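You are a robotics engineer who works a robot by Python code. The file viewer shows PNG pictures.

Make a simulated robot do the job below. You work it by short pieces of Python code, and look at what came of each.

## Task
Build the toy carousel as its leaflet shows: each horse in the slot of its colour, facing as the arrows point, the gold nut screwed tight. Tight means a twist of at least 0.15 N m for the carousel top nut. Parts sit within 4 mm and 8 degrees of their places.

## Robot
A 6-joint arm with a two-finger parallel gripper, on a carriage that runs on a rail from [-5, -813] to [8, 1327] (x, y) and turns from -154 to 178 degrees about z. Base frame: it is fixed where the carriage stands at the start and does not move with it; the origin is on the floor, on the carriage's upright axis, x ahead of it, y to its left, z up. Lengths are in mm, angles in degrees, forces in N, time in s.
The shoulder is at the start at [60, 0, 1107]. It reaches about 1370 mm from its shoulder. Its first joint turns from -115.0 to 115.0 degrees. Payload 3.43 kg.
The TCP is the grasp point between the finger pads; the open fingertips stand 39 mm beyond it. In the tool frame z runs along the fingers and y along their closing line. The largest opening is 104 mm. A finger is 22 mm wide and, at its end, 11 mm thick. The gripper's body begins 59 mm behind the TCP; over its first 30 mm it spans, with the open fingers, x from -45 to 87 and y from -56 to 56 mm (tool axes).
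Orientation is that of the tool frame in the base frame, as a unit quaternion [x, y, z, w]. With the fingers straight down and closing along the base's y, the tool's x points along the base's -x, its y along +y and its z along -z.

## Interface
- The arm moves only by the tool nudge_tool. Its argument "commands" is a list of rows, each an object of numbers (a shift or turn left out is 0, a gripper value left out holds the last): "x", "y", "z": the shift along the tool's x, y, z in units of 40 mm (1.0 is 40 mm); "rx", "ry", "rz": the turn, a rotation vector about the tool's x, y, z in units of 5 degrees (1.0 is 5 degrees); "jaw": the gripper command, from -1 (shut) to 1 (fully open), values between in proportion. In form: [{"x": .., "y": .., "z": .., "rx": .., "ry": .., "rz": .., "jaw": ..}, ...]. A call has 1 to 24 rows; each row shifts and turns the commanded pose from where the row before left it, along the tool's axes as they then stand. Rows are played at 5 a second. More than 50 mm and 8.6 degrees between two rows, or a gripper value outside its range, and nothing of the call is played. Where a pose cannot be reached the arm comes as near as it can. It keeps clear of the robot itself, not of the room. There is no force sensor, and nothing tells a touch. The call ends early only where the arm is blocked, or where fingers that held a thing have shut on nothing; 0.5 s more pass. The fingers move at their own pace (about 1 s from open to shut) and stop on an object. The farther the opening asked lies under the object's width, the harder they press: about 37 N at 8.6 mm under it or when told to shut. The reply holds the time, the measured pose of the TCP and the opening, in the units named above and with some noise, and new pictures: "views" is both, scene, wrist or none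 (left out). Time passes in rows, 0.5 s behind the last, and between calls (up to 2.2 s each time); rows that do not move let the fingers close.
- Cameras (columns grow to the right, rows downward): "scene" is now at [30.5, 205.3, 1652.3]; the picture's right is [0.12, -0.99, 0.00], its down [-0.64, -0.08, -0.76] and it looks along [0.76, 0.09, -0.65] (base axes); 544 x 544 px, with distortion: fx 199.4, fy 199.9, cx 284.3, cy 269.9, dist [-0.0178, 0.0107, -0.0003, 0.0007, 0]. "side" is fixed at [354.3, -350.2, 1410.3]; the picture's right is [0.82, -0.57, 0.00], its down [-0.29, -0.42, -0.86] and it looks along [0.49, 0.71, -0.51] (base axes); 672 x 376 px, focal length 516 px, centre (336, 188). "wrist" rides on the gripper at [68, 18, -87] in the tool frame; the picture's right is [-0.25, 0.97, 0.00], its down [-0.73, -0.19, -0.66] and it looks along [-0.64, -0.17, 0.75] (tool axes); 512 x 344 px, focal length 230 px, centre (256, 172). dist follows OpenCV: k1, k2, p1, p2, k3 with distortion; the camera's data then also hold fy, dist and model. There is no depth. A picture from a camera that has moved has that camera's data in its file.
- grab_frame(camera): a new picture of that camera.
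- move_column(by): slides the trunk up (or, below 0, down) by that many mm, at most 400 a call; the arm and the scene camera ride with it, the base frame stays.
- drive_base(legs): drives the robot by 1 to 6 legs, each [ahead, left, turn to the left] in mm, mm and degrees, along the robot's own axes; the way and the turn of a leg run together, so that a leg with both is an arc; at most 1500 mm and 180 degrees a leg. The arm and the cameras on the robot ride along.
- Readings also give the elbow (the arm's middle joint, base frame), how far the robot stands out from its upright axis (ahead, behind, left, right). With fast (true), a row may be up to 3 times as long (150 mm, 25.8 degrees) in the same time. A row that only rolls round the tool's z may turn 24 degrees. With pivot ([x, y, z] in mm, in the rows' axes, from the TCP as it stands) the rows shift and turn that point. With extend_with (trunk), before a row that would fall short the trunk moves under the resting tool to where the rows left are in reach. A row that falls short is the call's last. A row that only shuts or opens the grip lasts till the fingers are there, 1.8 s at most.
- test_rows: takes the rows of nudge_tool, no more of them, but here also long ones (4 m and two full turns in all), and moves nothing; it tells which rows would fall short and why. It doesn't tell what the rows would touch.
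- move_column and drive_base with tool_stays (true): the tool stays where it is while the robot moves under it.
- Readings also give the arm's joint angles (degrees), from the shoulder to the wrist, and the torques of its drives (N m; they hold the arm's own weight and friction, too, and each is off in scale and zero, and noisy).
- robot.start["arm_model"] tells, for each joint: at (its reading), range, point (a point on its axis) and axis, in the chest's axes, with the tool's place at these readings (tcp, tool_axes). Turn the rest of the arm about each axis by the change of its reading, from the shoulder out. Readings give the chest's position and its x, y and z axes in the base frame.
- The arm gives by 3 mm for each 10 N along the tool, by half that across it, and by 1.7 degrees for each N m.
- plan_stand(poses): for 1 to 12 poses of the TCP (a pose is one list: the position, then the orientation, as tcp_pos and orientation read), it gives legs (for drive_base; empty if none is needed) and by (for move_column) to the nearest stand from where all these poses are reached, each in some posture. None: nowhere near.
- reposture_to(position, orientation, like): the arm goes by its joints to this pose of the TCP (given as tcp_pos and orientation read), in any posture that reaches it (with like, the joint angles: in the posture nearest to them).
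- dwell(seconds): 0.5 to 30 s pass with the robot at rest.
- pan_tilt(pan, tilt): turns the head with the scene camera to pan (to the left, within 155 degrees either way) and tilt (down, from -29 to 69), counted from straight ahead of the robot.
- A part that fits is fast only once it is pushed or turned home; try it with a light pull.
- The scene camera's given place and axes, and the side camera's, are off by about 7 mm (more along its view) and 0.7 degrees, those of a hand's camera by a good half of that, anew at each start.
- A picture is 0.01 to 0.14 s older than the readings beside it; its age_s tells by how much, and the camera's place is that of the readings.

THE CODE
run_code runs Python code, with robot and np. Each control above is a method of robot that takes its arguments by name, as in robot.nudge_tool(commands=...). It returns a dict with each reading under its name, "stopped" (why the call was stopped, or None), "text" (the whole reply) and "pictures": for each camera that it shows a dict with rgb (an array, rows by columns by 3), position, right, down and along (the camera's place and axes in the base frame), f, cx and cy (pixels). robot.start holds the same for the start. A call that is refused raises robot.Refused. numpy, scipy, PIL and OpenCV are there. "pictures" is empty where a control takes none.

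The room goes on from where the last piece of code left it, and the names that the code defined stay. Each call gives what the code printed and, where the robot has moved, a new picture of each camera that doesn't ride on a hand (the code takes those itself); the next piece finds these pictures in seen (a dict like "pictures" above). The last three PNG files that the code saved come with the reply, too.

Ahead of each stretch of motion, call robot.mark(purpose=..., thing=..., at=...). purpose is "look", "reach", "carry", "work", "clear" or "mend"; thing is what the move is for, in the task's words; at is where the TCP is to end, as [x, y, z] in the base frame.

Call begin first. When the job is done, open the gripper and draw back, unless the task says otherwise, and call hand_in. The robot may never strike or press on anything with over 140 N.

Request:
begin()

```text
The code runs in /workdir/runs/start0.
time_s: 0.0
tcp_pos: [690.7, -165.8, 1076.8]
orientation: [0.0, 1.0, 0.0, 0.0]
finger_gap: 104.1
joint angles: [14.7, 30.8, 0.0, 120.9, 0.0, 28.2, -14.7]
joint torques: [4.24, -41.01, 2.98, -10.84, -0.54, -0.27, 0.93]
elbow: [441.0, -103.4, 1675.5]
trunk travel left (down, up): [-722.0, 268.0]
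robot x, y, heading: [4.1, 0.1, 0.0]
stands out: [759.0, 291.0, 1558.0, 1044.0]
chest position: [0.4, -0.9, 1105.9]
chest axes: [[1.0, 0.0, 0.0], [0.0, 1.0, 0.0], [0.0, 0.0, 1.0]]
head pan, tilt: [6.7, 40.2]
at 0 s; pictures: scene, side
```

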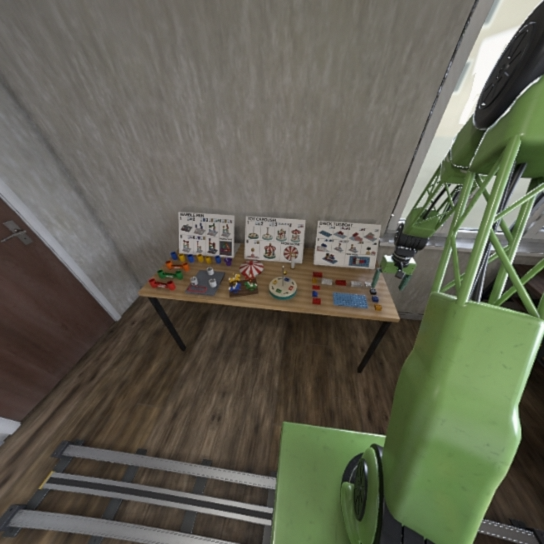

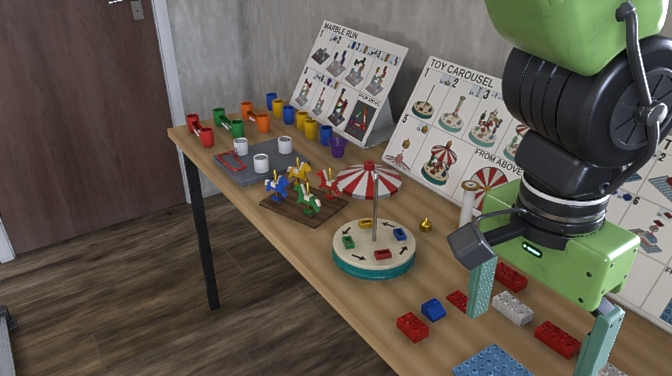

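```python
from PIL import Image
import cv2
print(robot.start.keys())
print(robot.start['arm_model'])
for k,v in robot.start['pictures'].items():
    print(k,{a:b for a,b in v.items() if a!='rgb'})
def crop(p,box,s,name):
    im=Image.fromarray(p['rgb'] if isinstance(p,dict) else p).crop(box)
    im=im.resize((int(im.width*s),int(im.height*s)),Image.BICUBIC); im.save(name)
P0=robot.start['pictures']
crop(P0['scene'],(210,205,330,315),8,'a.png')
crop(P0['side'],(240,40,560,300),4,'b.png')
r=robot.grab_frame(camera='wrist')
print(r['text'])
W0=r['pictures']['wrist']
crop(W0,(0,0,512,344),2,'c.png')
```

```text
dict_keys(['stopped', 'text', 'time_s', 'tcp_pos', 'orientation', 'finger_gap', 'joint angles', 'joint torques', 'elbow', 'trunk travel left (down, up)', 'robot x, y, heading', 'stands out', 'chest position', 'chest axes', 'head pan, tilt', 'pictures', 'arm_model'])
{'at': [14.69, 30.84, 0.0, 120.92, -0.01, 28.23, -14.69], 'range': [[-112.0, 112.0], [-18.0, 155.0], [0.0, 0.0], [2.0, 147.0], [-164.0, 164.0], [-115.0, 115.0], [-172.0, 172.0]], 'point': [[60.0, 0.0, -100.0], [60.0, 0.0, 0.0], [162.7, -26.9, 177.7], [440.7, -99.8, 568.6], [547.6, -127.9, 460.9], [690.8, -165.4, 185.3], [690.8, -165.4, 115.3]], 'axis': [[0.0, 0.0, -1.0], [0.2537, 0.9673, 0.0], [0.0, 0.0, 0.0], [0.2537, 0.9673, 0.0], [0.4576, -0.12, -0.881], [0.2535, 0.9673, -0.0001], [0.0, -0.0001, -1.0]], 'slides': [False, False, False, False, False, False, False], 'tcp': [690.8, -165.4, -29.2], 'tool_axes': [[-1.0, -0.0001, 0.0], [-0.0001, 1.0, -0.0001], [0.0, -0.0001, -1.0]]}
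scene {'position': array([  30.5,  205.3, 1652.3]), 'right': array([ 0.1166, -0.9932,  0.    ]), 'down': array([-0.6408, -0.0752, -0.764 ]), 'along': array([ 0.7588,  0.0891, -0.6452]), 'f': 199.4, 'cx': 284.3, 'cy': 269.9, 'fy': 199.9, 'dist': array([-0.0178,  0.0107, -0.0003,  0.0007,  0.    ]), 'model': 'radial', 'age_s': 0.054}
wrist {'position': array([ 621.6, -146. , 1165.1]), 'right': array([ 2.518e-01,  9.678e-01, -9.000e-04]), 'down': array([ 0.7289, -0.189 ,  0.658 ]), 'along': array([ 0.6366, -0.1663, -0.753 ]), 'f': 229.9, 'cx': 256.0, 'cy': 172.0, 'age_s': 0.04}
side {'position': array([ 354.3, -350.2, 1410.3]), 'right': array([ 0.8218, -0.5698,  0.    ]), 'down': array([-0.2885, -0.4161, -0.8624]), 'along': array([ 0.4914,  0.7087, -0.5063]), 'f': 516.5, 'cx': 336.0, 'cy': 188.0, 'age_s': 0.074}
taken
at 0 s; pictures: a.png, b.png, c.png
```

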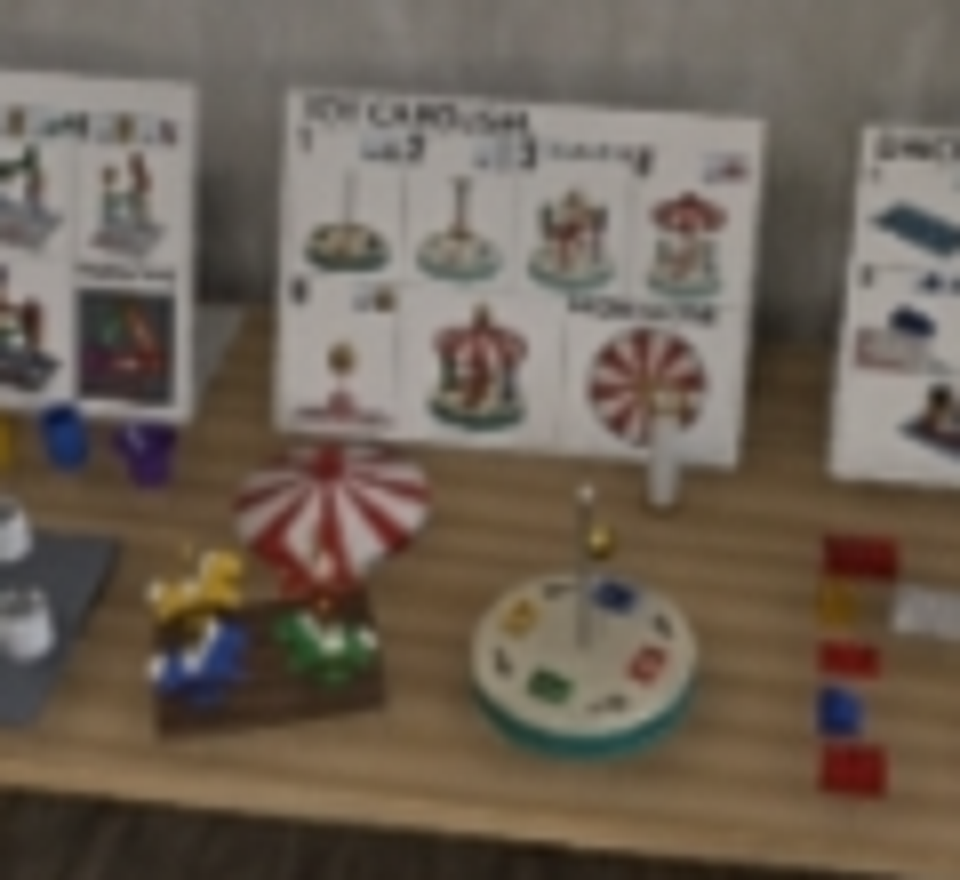

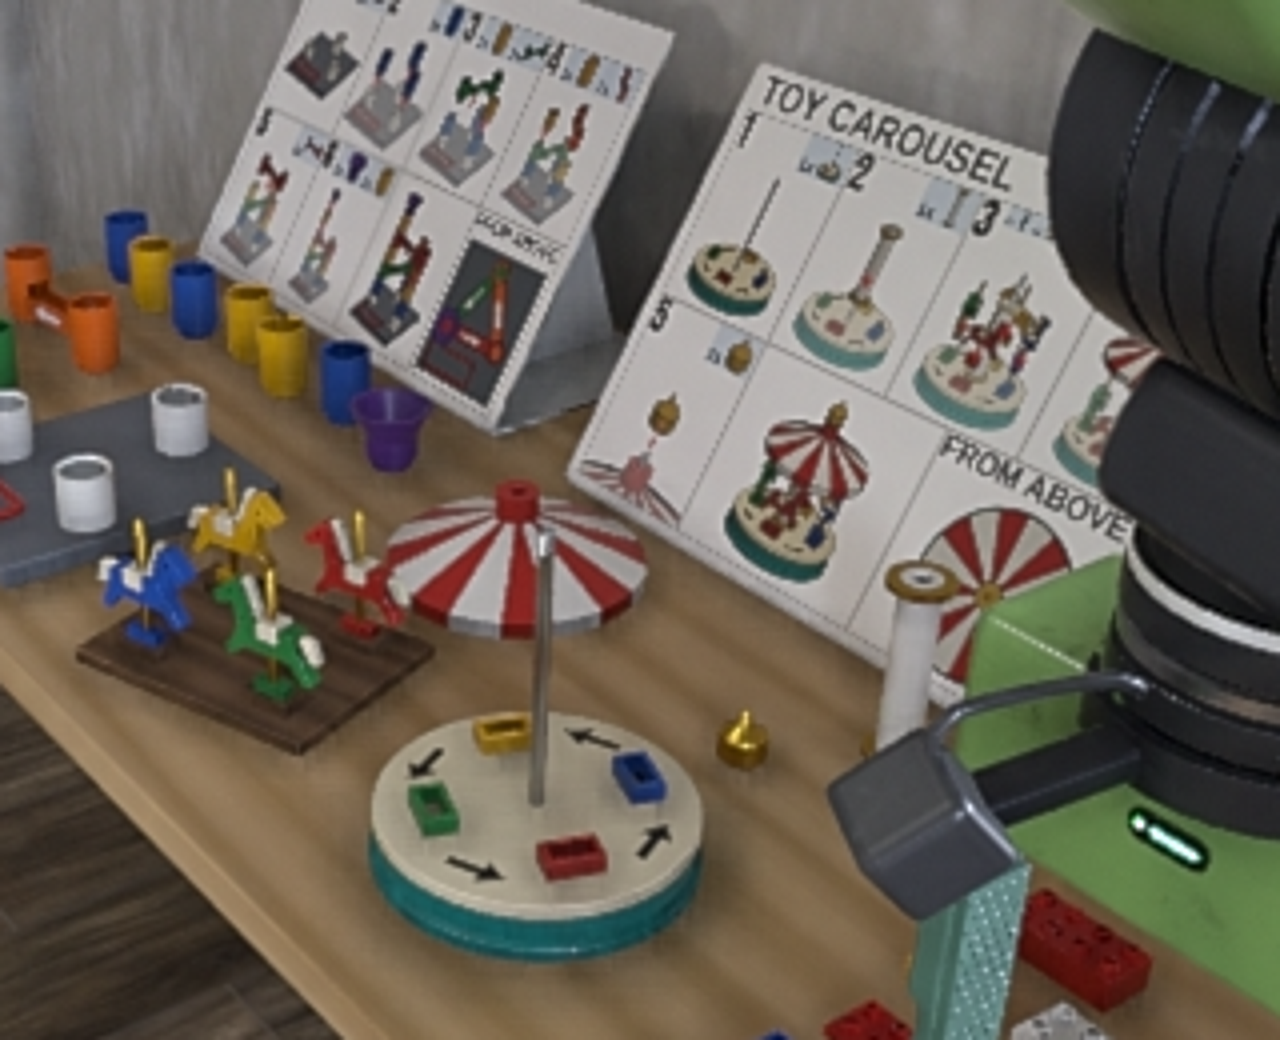

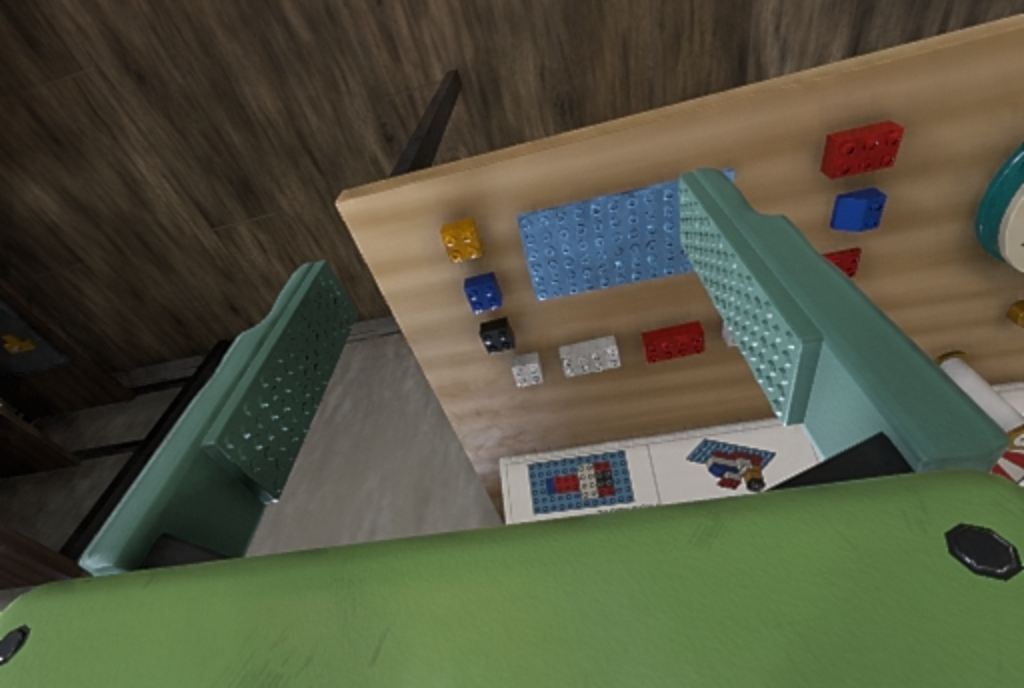

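```python
from scipy.spatial.transform import Rotation as Rot
from scipy.optimize import least_squares
import pickle
def avg(cam,n=6):
    ps=[]; rs=[]
    for i in range(n):
        r=robot.grab_frame(camera=cam); ps.append(r['pictures'][cam]); rs.append(r)
    p=dict(ps[-1])
    p['f32']=np.mean([q['rgb'].astype(np.float32) for q in ps],0)
    p['rgb']=np.clip(p['f32']+.5,0,255).astype(np.uint8)
    for k in ['position','right','down','along']:
        p[k]=np.mean([q[k] for q in ps],0)
    p['sd']=np.std([q['position'] for q in ps],0)
    return p
def Rc(p): return np.array([p['right'],p['down'],p['along']],float)
def Kc(p): return np.array([[p['f'],0,p['cx']],[0,p.get('fy',p['f']),p['cy']],[0,0,1.]])
def proj(p,X):
    X=np.atleast_2d(np.asarray(X,float)); c=(X-p['position'])@Rc(p).T
    x=c[:,0]/c[:,2]; y=c[:,1]/c[:,2]
    if 'dist' in p:
        k1,k2,p1,p2,k3=p['dist']; r2=x*x+y*y; f=1+k1*r2+k2*r2**2+k3*r2**3
        x,y=x*f+2*p1*x*y+p2*(r2+2*x*x), y*f+p1*(r2+2*y*y)+2*p2*x*y
    return np.c_[p['f']*x+p['cx'],p.get('fy',p['f'])*y+p['cy']]
def ray(p,uv):
    n=cv2.undistortPoints(np.array([[uv]],float),Kc(p),np.array(p.get('dist',np.zeros(5)),float))[0,0]
    d=np.array([n[0],n[1],1.])@Rc(p); return d/np.linalg.norm(d)
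def onz(p,uv,z):
    d=ray(p,uv); return p['position']+d*(z-p['position'][2])/d[2]
def tri(obs):
    A=np.zeros((3,3));b=np.zeros(3)
    for p,uv in obs:
        d=ray(p,uv);M=np.eye(3)-np.outer(d,d);A+=M;b+=M@p['position']
    X=np.linalg.solve(A,b)
    return X,[np.round(proj(p,X)[0]-uv,2) for p,uv in obs]
from PIL import ImageDraw
def view(p,box,s,name,pts=None,lines=None,step=10,gamma=1.0):
    # continuous coords: pixel i spans [i,i+1)
    a=p['rgb']
    if gamma!=1: a=(255*(p.get('f32',a)/255.)**gamma).astype(np.uint8)
    im=Image.fromarray(a).crop(box); im=im.resize((int(im.width*s),int(im.height*s)),Image.LANCZOS)
    d=ImageDraw.Draw(im)
    if step:
        for u in range(-(-box[0]//step)*step,box[2],step):
            d.line([((u-box[0])*s,0),((u-box[0])*s,8)],fill=(255,255,0)); d.text(((u-box[0])*s+2,8),str(u),fill=(255,255,0))
        for v in range(-(-box[1]//step)*step,box[3],step):
            d.line([(0,(v-box[1])*s),(8,(v-box[1])*s)],fill=(255,255,0)); d.text((10,(v-box[1])*s-5),str(v),fill=(255,255,0))
    for L in (lines or []):
        q=(proj(p,L)-box[:2])*s
        d.line([tuple(x) for x in q],fill=(0,255,255),width=1)
    if pts is not None:
        for q in (proj(p,pts)-box[:2])*s:
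            d.ellipse([q[0]-2,q[1]-2,q[0]+2,q[1]+2],fill=(255,0,255))
    im.save(name)
np.set_printoptions(precision=2,suppress=True,linewidth=150)
S0=avg('side',8); C0=avg('scene',8); W0=avg('wrist',4)
print(S0['sd'],C0['sd'],W0['sd'],W0['position'])
view(S0,(320,150,490,290),7,'a.png')
view(S0,(250,145,370,235),10,'b.png')
view(C0,(220,250,310,310),13,'c.png',step=5)
```

```text
[0. 0. 0.] [0. 0. 0.] [0. 0. 0.] [ 621.6 -146.  1165.1]
at 0 s; pictures: a.png, b.png, c.png
```

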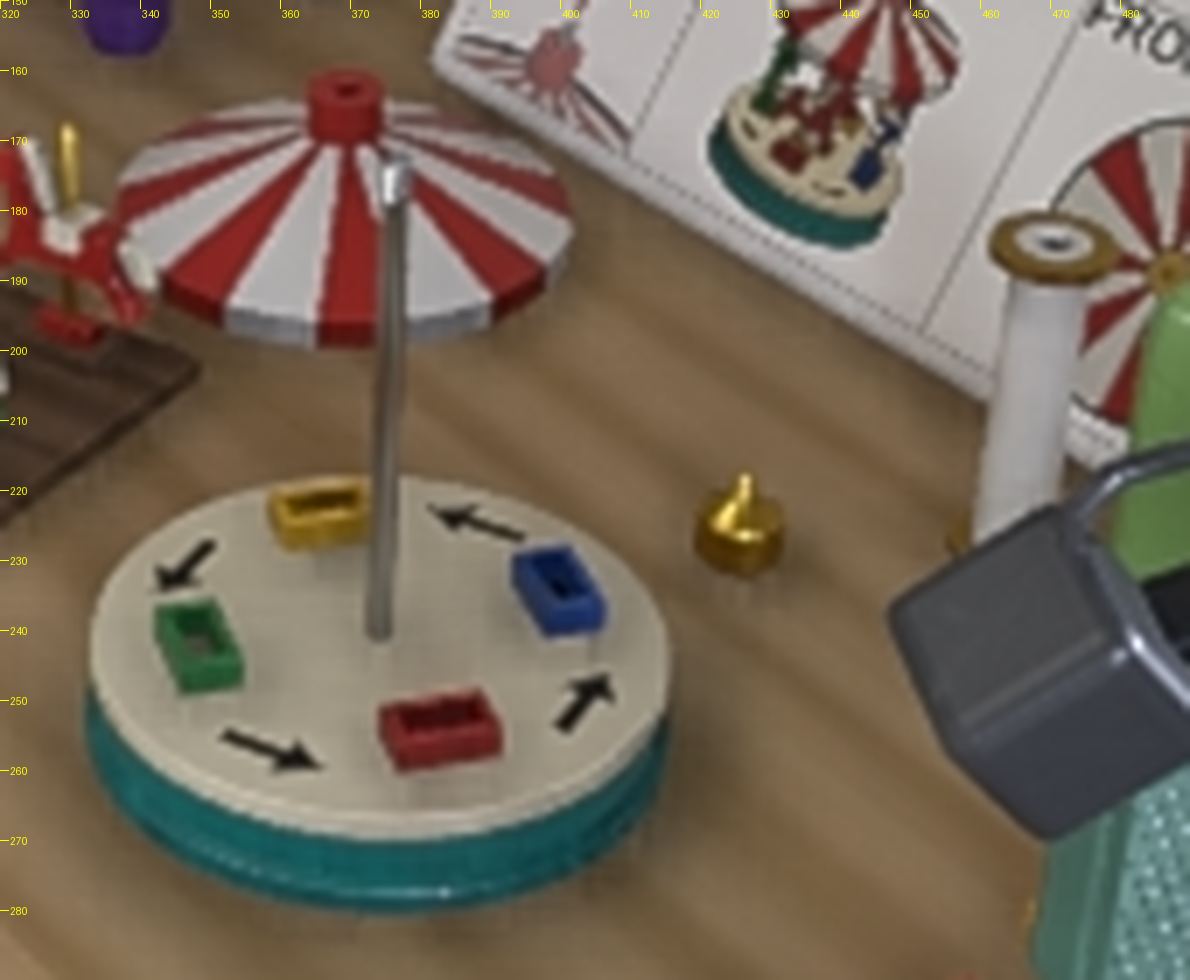

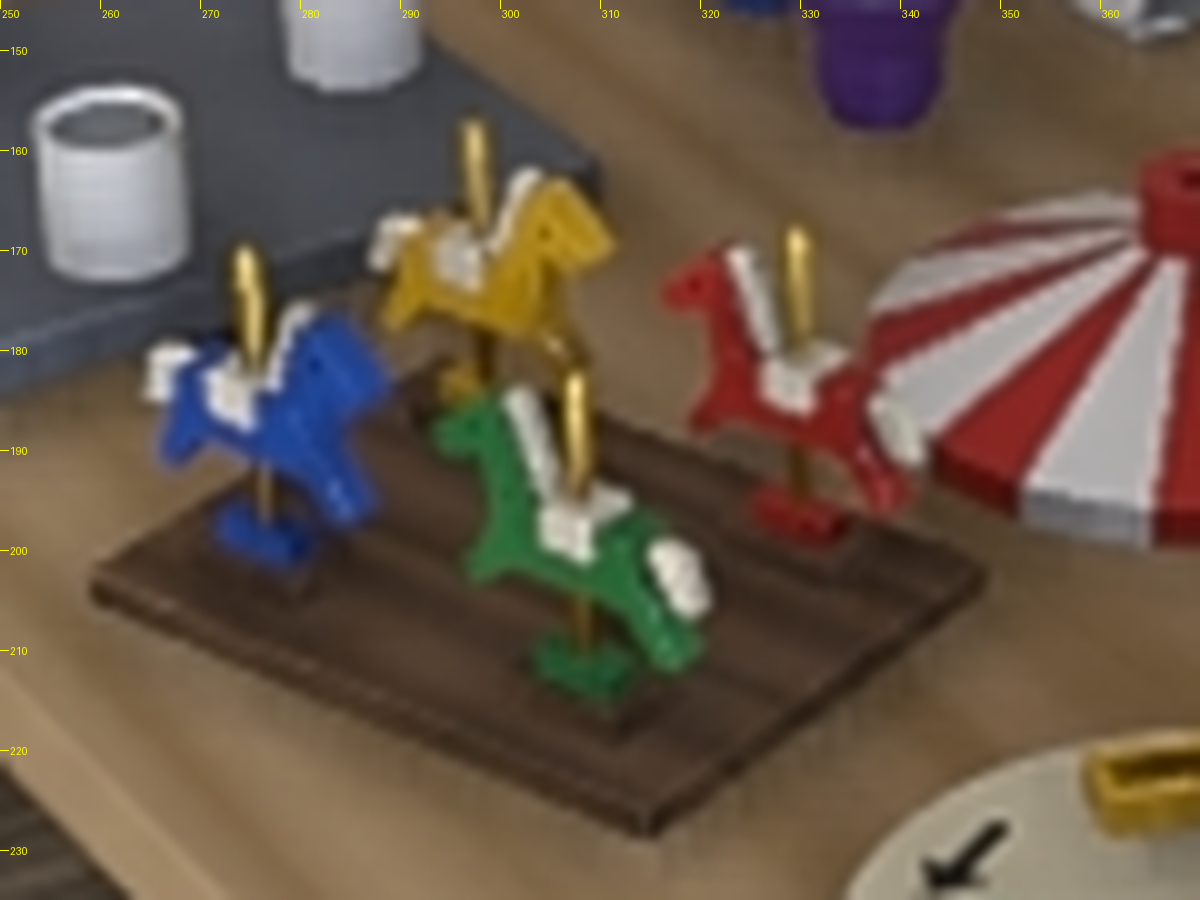

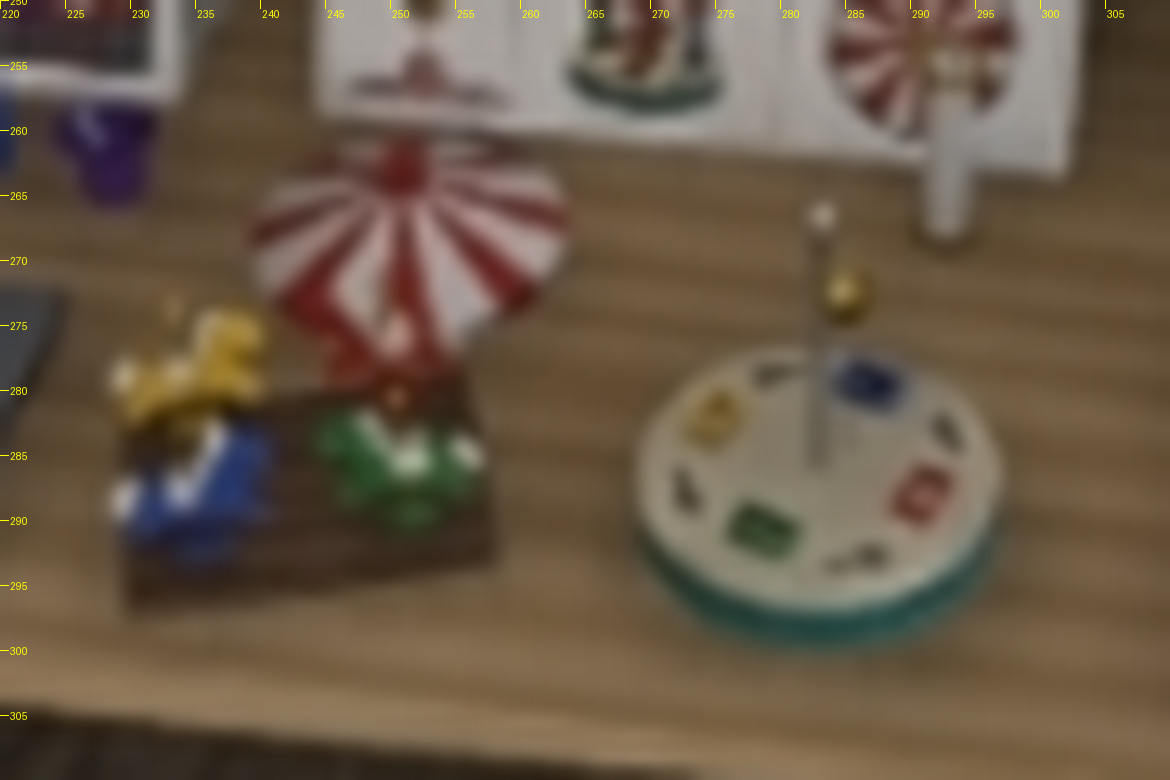

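```python
a=lambda x,y:(320+x/7,150+y/7)
b=lambda x,y:(250+x/10,145+y/10)
c=lambda x,y:(220+x/13,250+y/13)
F={'rodtop':(a(396,160),c(823,208)),'rodbot':(a(379,635),c(819,463)),'coltop':(a(1053,243),c(957,67)),
'nut':(a(739,530),c(846,295)),'cantop':(a(345,90),c(403,152)),
'sy':(a(322,500),c(715,415)),'sg':(a(198,635),c(764,524)),'sr':(a(440,716),c(923,490)),'sb':(a(559,578),c(868,380)),
'trayFL':(b(92,582),c(127,606)),'trayFR':(b(650,818),c(495,562)),
'pg':(b(575,372),c(396,392)),'py':(b(473,122),c(173,300)),
'fg':(b(585,660),c(413,510)),'fb':(b(265,530),c(200,548))}
for k,(u,v) in F.items():
    print(k,*tri([(S0,u),(C0,v)]))
view(S0,(380,50,540,200),7,'a.png')
view(W0,(400,0,512,250),4,'b.png',step=20)
view(S0,(380,240,672,376),4,'c.png',step=20)
```

```text
rodtop [907.82 313.94 936.68] [array([-0.38,  0.64]), array([ 0.01, -0.25])]
rodbot [912.57 317.07 774.3 ] [array([-0.19,  0.31]), array([-0.01, -0.13])]
coltop [1132.45  270.68  855.97] [array([-0.65,  1.05]), array([ 0.03, -0.39])]
nut [1063.86  321.22  750.08] [array([-0.18,  0.3 ]), array([-0.  , -0.12])]
cantop [1092.61  563.79  798.61] [array([ 0.34, -0.6 ]), array([-0.01,  0.25])]
sy [930.96 370.11 784.48] [array([-0.49,  0.81]), array([-0.  , -0.33])]
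sg [860.12 336.31 784.37] [array([-0.25,  0.42]), array([-0.01, -0.17])]
sr [892.01 265.26 784.58] [array([-0.55,  0.91]), array([-0.01, -0.35])]
sb [965.67 299.15 782.86] [array([-0.43,  0.71]), array([-0.  , -0.28])]
trayFL [808.75 632.11 742.73] [array([ 0.3 , -0.47]), array([-0.  ,  0.22])]
trayFR [862.15 467.57 742.  ] [array([-0.51,  0.82]), array([-0.01, -0.36])]
pg [871.45 507.66 837.89] [array([-0.11,  0.19]), array([-0.  , -0.09])]
py [919.04 628.86 837.67] [array([ 0.3 , -0.52]), array([-0.01,  0.23])]
fg [871.72 508.07 760.82] [array([-0.17,  0.28]), array([-0.01, -0.13])]
fb [840.08 604.04 757.5 ] [array([-0.43,  0.69]), array([-0.01, -0.33])]
at 0 s; pictures: a.png, b.png, c.png
```

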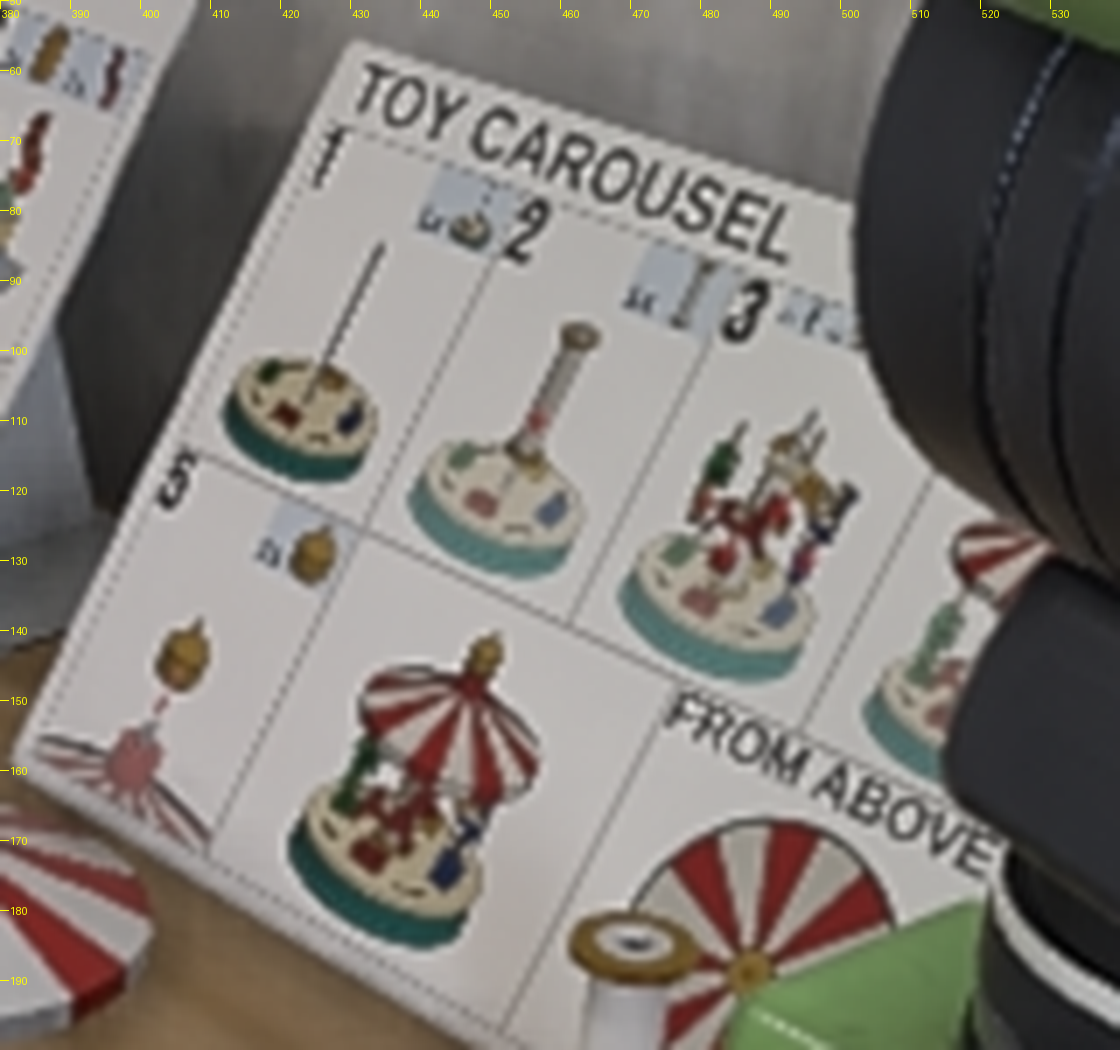

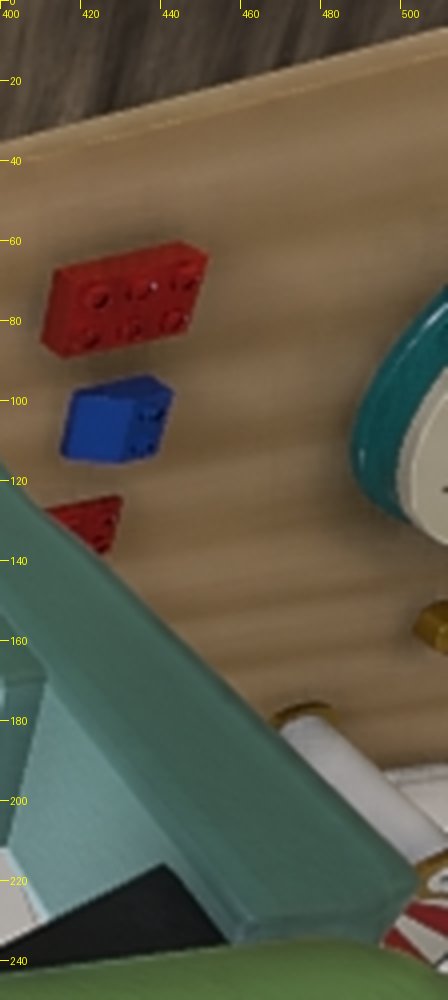

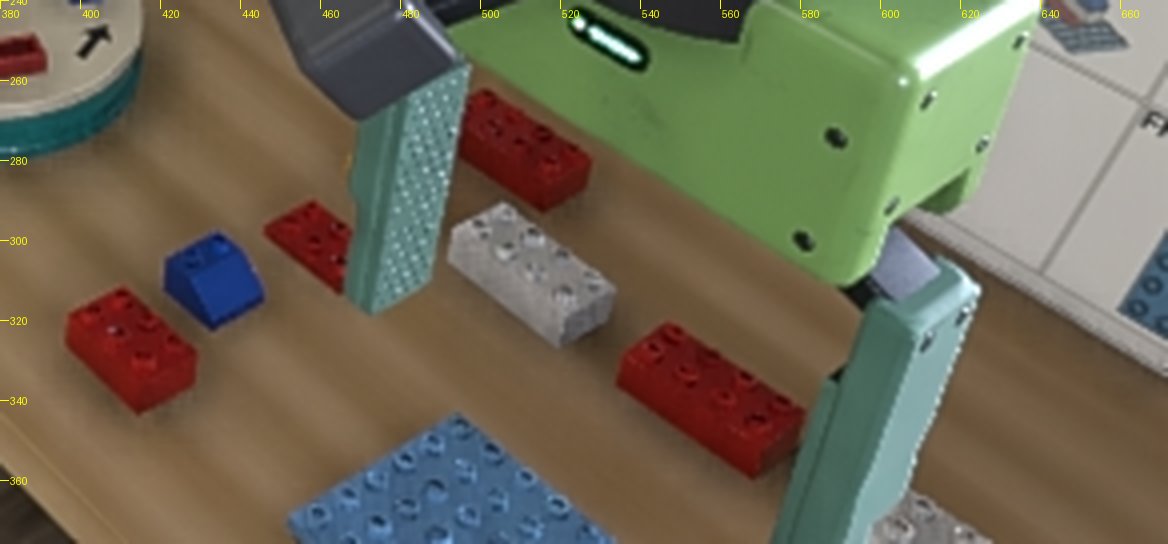

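```python
T0=np.array(robot.start['tcp_pos']); R0=Rot.from_quat(robot.start['orientation']).as_matrix()
def boxl(x0,x1,y0,y1,z0,z1,T,R):
    L=[]
    for z in (z0,z1): L.append([[x0,y0,z],[x1,y0,z],[x1,y1,z],[x0,y1,z],[x0,y0,z]])
    for x in (x0,x1):
        for y in (y0,y1): L.append([[x,y,z0],[x,y,z1]])
    return [np.array(l)@R.T+T for l in L]
L=boxl(-45,87,-56,56,-59,-89,T0,R0)+boxl(-11,11,52,63,39,0,T0,R0)+boxl(-11,11,-52,-63,39,0,T0,R0)
view(S0,(420,150,672,376),4.5,'a.png',lines=L,step=20)
view(C0,(360,215,440,305),11,'b.png',lines=L)
for k,(u,v) in {'TL':((430,56),(246,216)),'BL':((381.5,158),(244.3,258.7))}.items(): print(k,tri([(S0,u),(C0,v)]))
print(onz(C0,(302,263.5),738))
def Ry(yaw): return Rot.from_euler('z',yaw,degrees=True).as_matrix()@np.diag([-1.,1,-1])
q=lambda yaw:list(Rot.from_matrix(Ry(yaw)).as_quat())
poses=[[1132,271,870]+q(0),[1132,271,1000]+q(0),[912,317,1110]+q(0),[1092,564,810]+q(0),[840,604,820]+q(-70),[1064,321,780]+q(0),[860,336,850]+q(70)]
print(robot.plan_stand(poses=poses)['text'])
```

```text
TL (array([1352.93,  642.86, 1012.48]), [array([ 0.29, -0.55]), array([-0.03,  0.22])])
BL (array([1203.09,  649.8 ,  739.93]), [array([-0.47,  0.8 ]), array([ 0.02, -0.35])])
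[1193.61  210.23  738.  ]
legs: [[2.1, 369.4, 0.0]]
by: 0.0
at 0 s; pictures: scene, side, a.png, b.png
```

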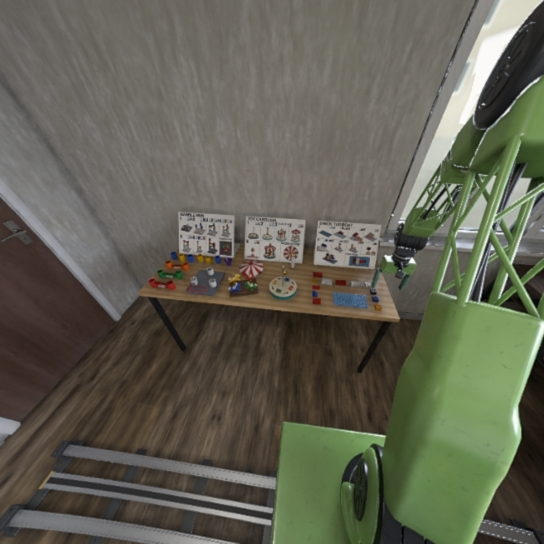

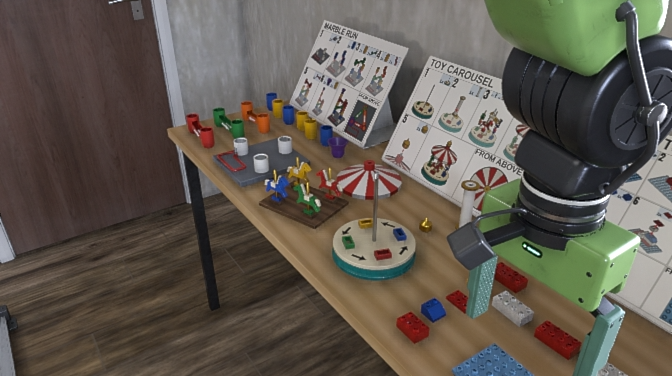

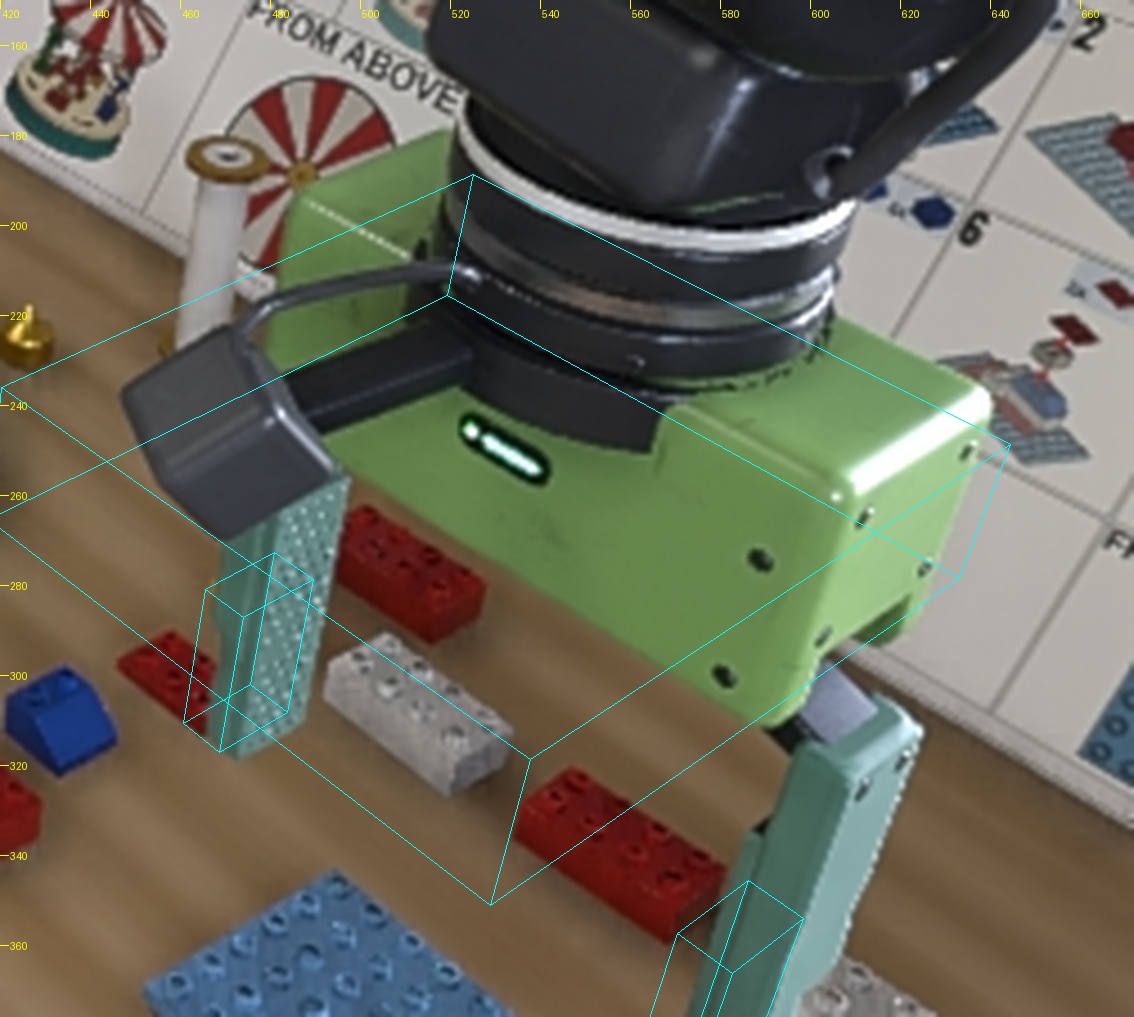

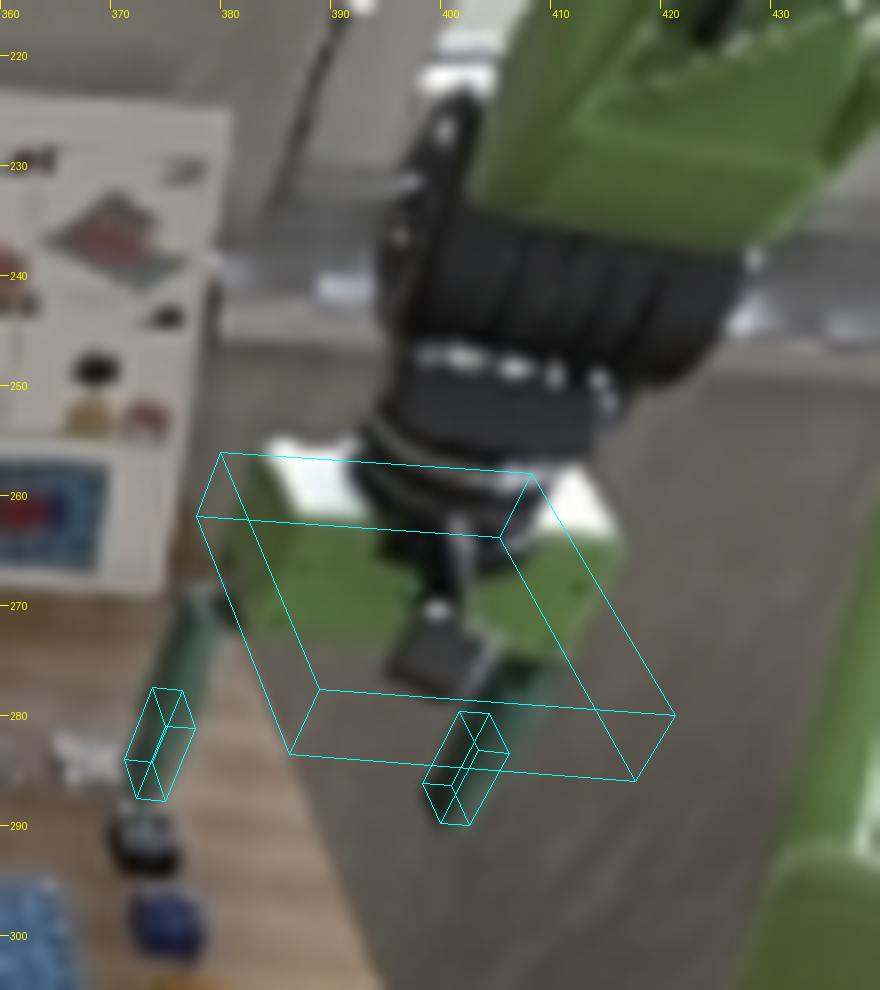

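```python
robot.mark(purpose='reach',thing='carousel column',at=[693,234,1077])
r=robot.drive_base(legs=[[2.4,400,0]])
print(r['text'])
LAST=r
W1=avg('wrist',6); S1=avg('side',8); C1=avg('scene',6)
T=np.array(r['tcp_pos']);R=Rot.from_quat(r['orientation']).as_matrix()
print(r['tcp_pos'],r['orientation'])
with np.printoptions(precision=4):
    print((W1['position']-T)@R, Rc(W1)@R); print((W0['position']-T0)@R0, Rc(W0)@R0)
view(W1,(0,0,512,344),2.5,'a.png',step=20)
view(S1,(400,160,520,250),9,'b.png')
view(S1,(380,50,600,260),5,'c.png')
```

```text
time_s: 2.8
tcp_pos: [694.4, 229.6, 1077.8]
orientation: [-0.004, 1.0, 0.0, 0.0]
finger_gap: 104.1
joint angles: [14.7, 30.8, 0.0, 120.9, 0.0, 28.2, -14.7]
joint torques: [4.3, -40.79, 2.77, -11.81, -0.74, -0.26, 0.9]
elbow: [446.8, 292.7, 1674.4]
trunk travel left (down, up): [-722.0, 268.0]
robot x, y, heading: [1.8, 389.5, 0.3]
stands out: [759.0, 291.0, 1168.0, 1435.0]
chest position: [3.1, 390.1, 1106.5]
chest axes: [[1.0, 0.0069, 0.0], [-0.0069, 1.0, 0.0], [0.0, 0.0, 1.0]]
head pan, tilt: [6.7, 40.2]
[694.4, 229.6, 1077.8] [-0.004, 1.0, 0.0, 0.0]
[ 67.7434  19.8426 -86.1   ] [[-0.2539  0.9673  0.0003]
 [-0.7288 -0.191  -0.6576]
 [-0.636  -0.1672  0.7534]]
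[ 69.1  19.8 -88.3] [[-0.2518  0.9678  0.0009]
 [-0.7289 -0.189  -0.658 ]
 [-0.6366 -0.1663  0.753 ]]
at 3 s; pictures: scene, side, a.png, b.png, c.png
```

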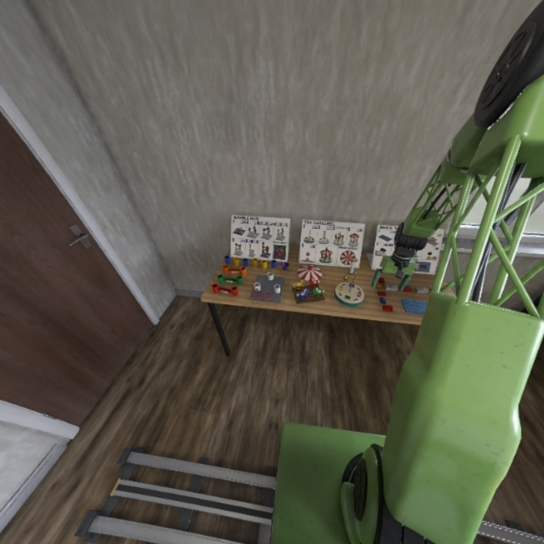

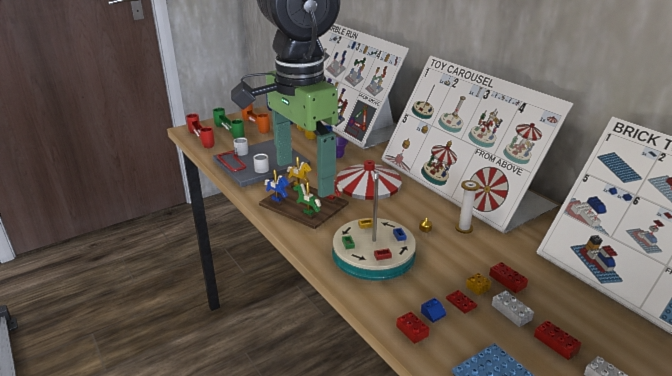

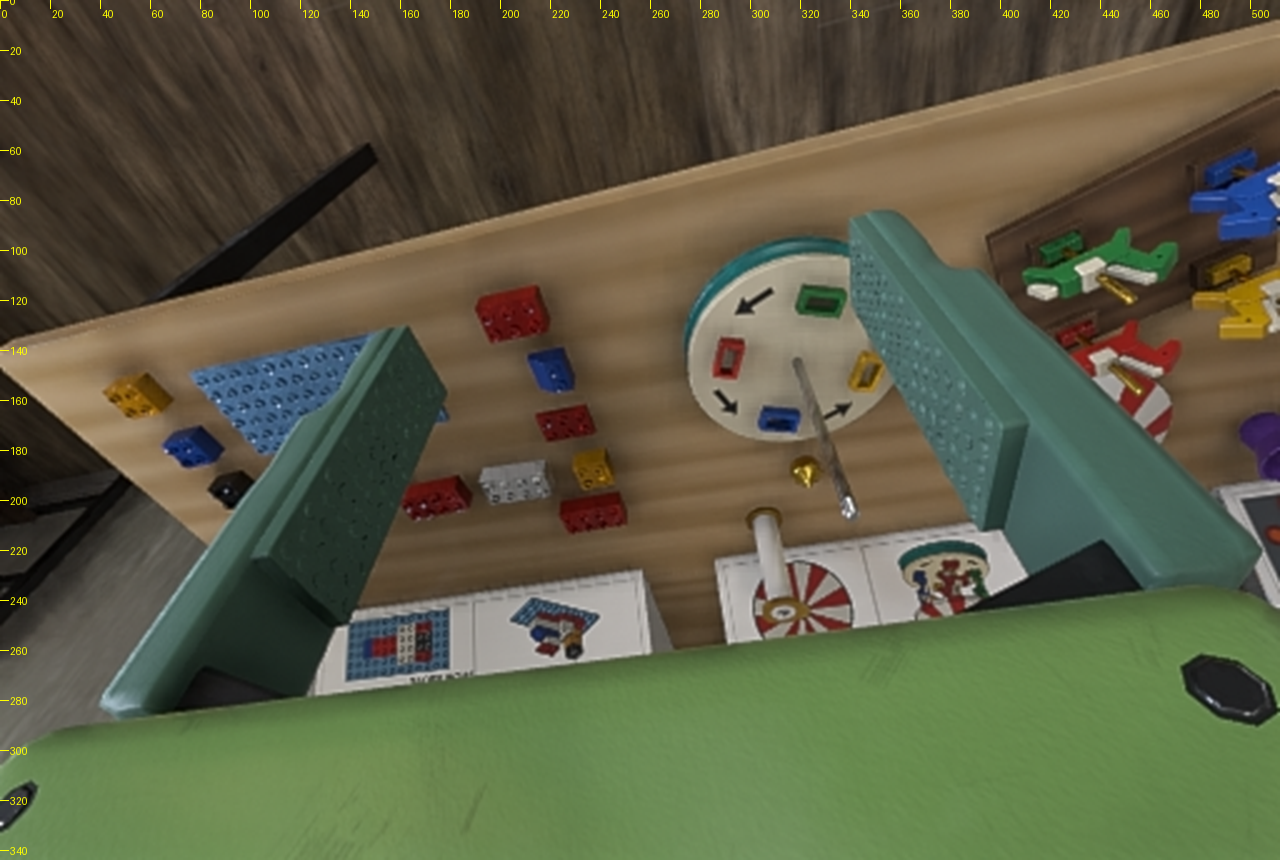

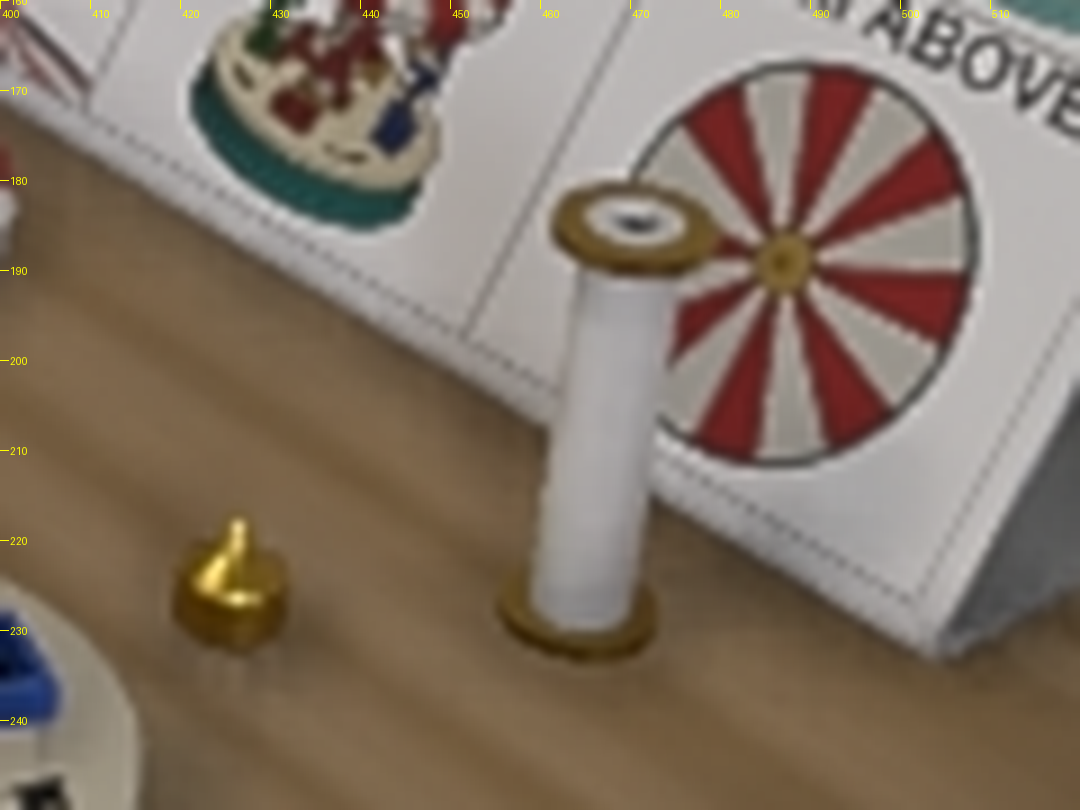

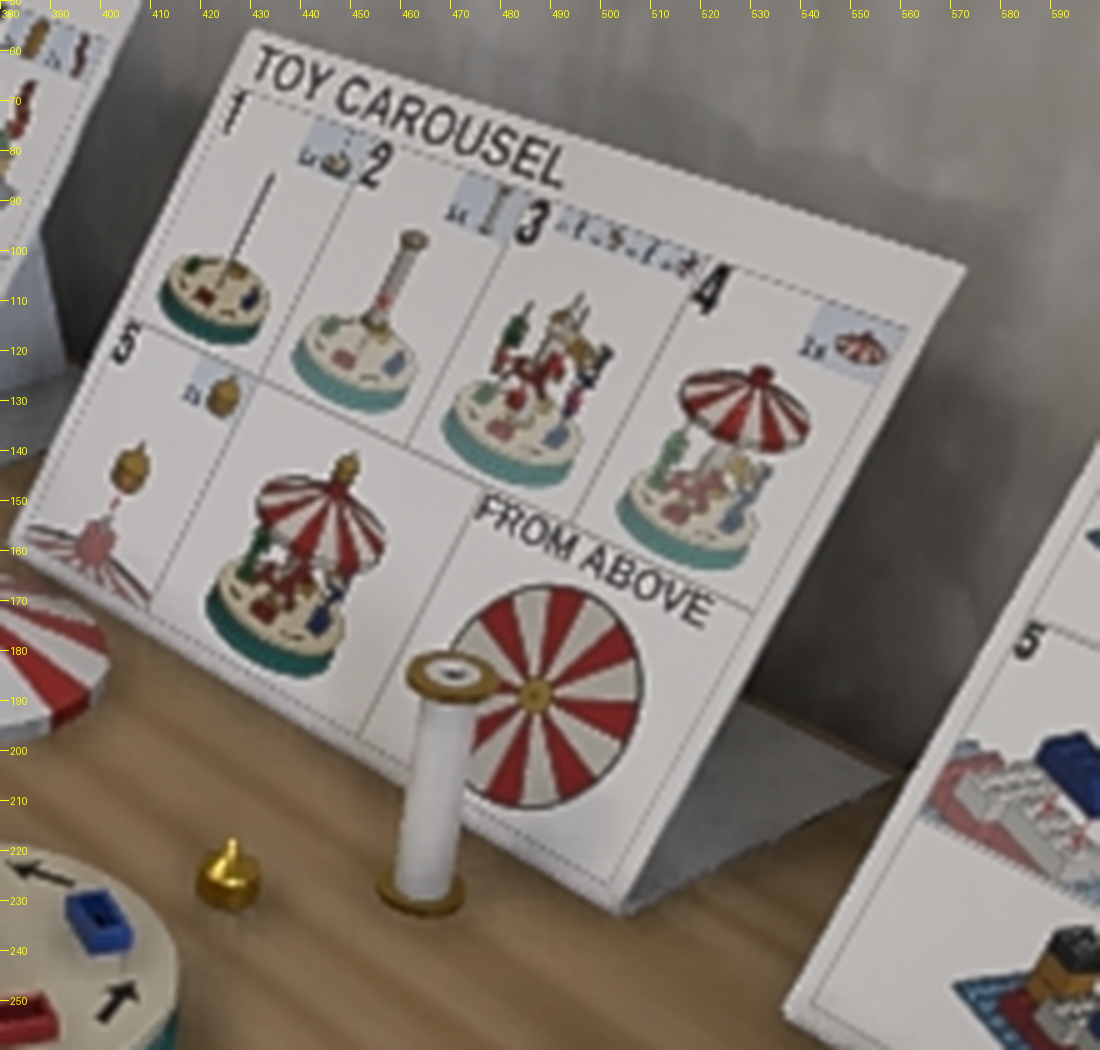

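```python
print(W1['sd'],W1['position'])
for i in range(3):
    r=robot.grab_frame(camera='wrist'); p=r['pictures']['wrist']; print({k:v for k,v in r.items() if k!='pictures'},p['position'],p['right'].tolist(),p['along'].tolist(),p['age_s'], np.abs(p['rgb']-W1['f32']).mean())
view(W1,(265,85,365,255),6,'a.png')
view(W1,(390,40,512,180),8,'b.png')
```

```text
[0. 0. 0.] [ 626.5  248.9 1163.9]
{'stopped': None, 'text': 'taken', 'taken': ''} [ 626.5  248.9 1163.9] [0.2462, 0.9693, -0.0003] [0.6373, -0.1621, -0.7534] 0.055 1.9223565
{'stopped': None, 'text': 'taken', 'taken': ''} [ 626.5  248.9 1163.9] [0.2462, 0.9693, -0.0003] [0.6373, -0.1621, -0.7534] 0.055 5.6655045
{'stopped': None, 'text': 'taken', 'taken': ''} [ 626.5  248.9 1163.9] [0.2462, 0.9693, -0.0003] [0.6373, -0.1621, -0.7534] 0.055 6.632772
at 3 s; pictures: a.png, b.png
```

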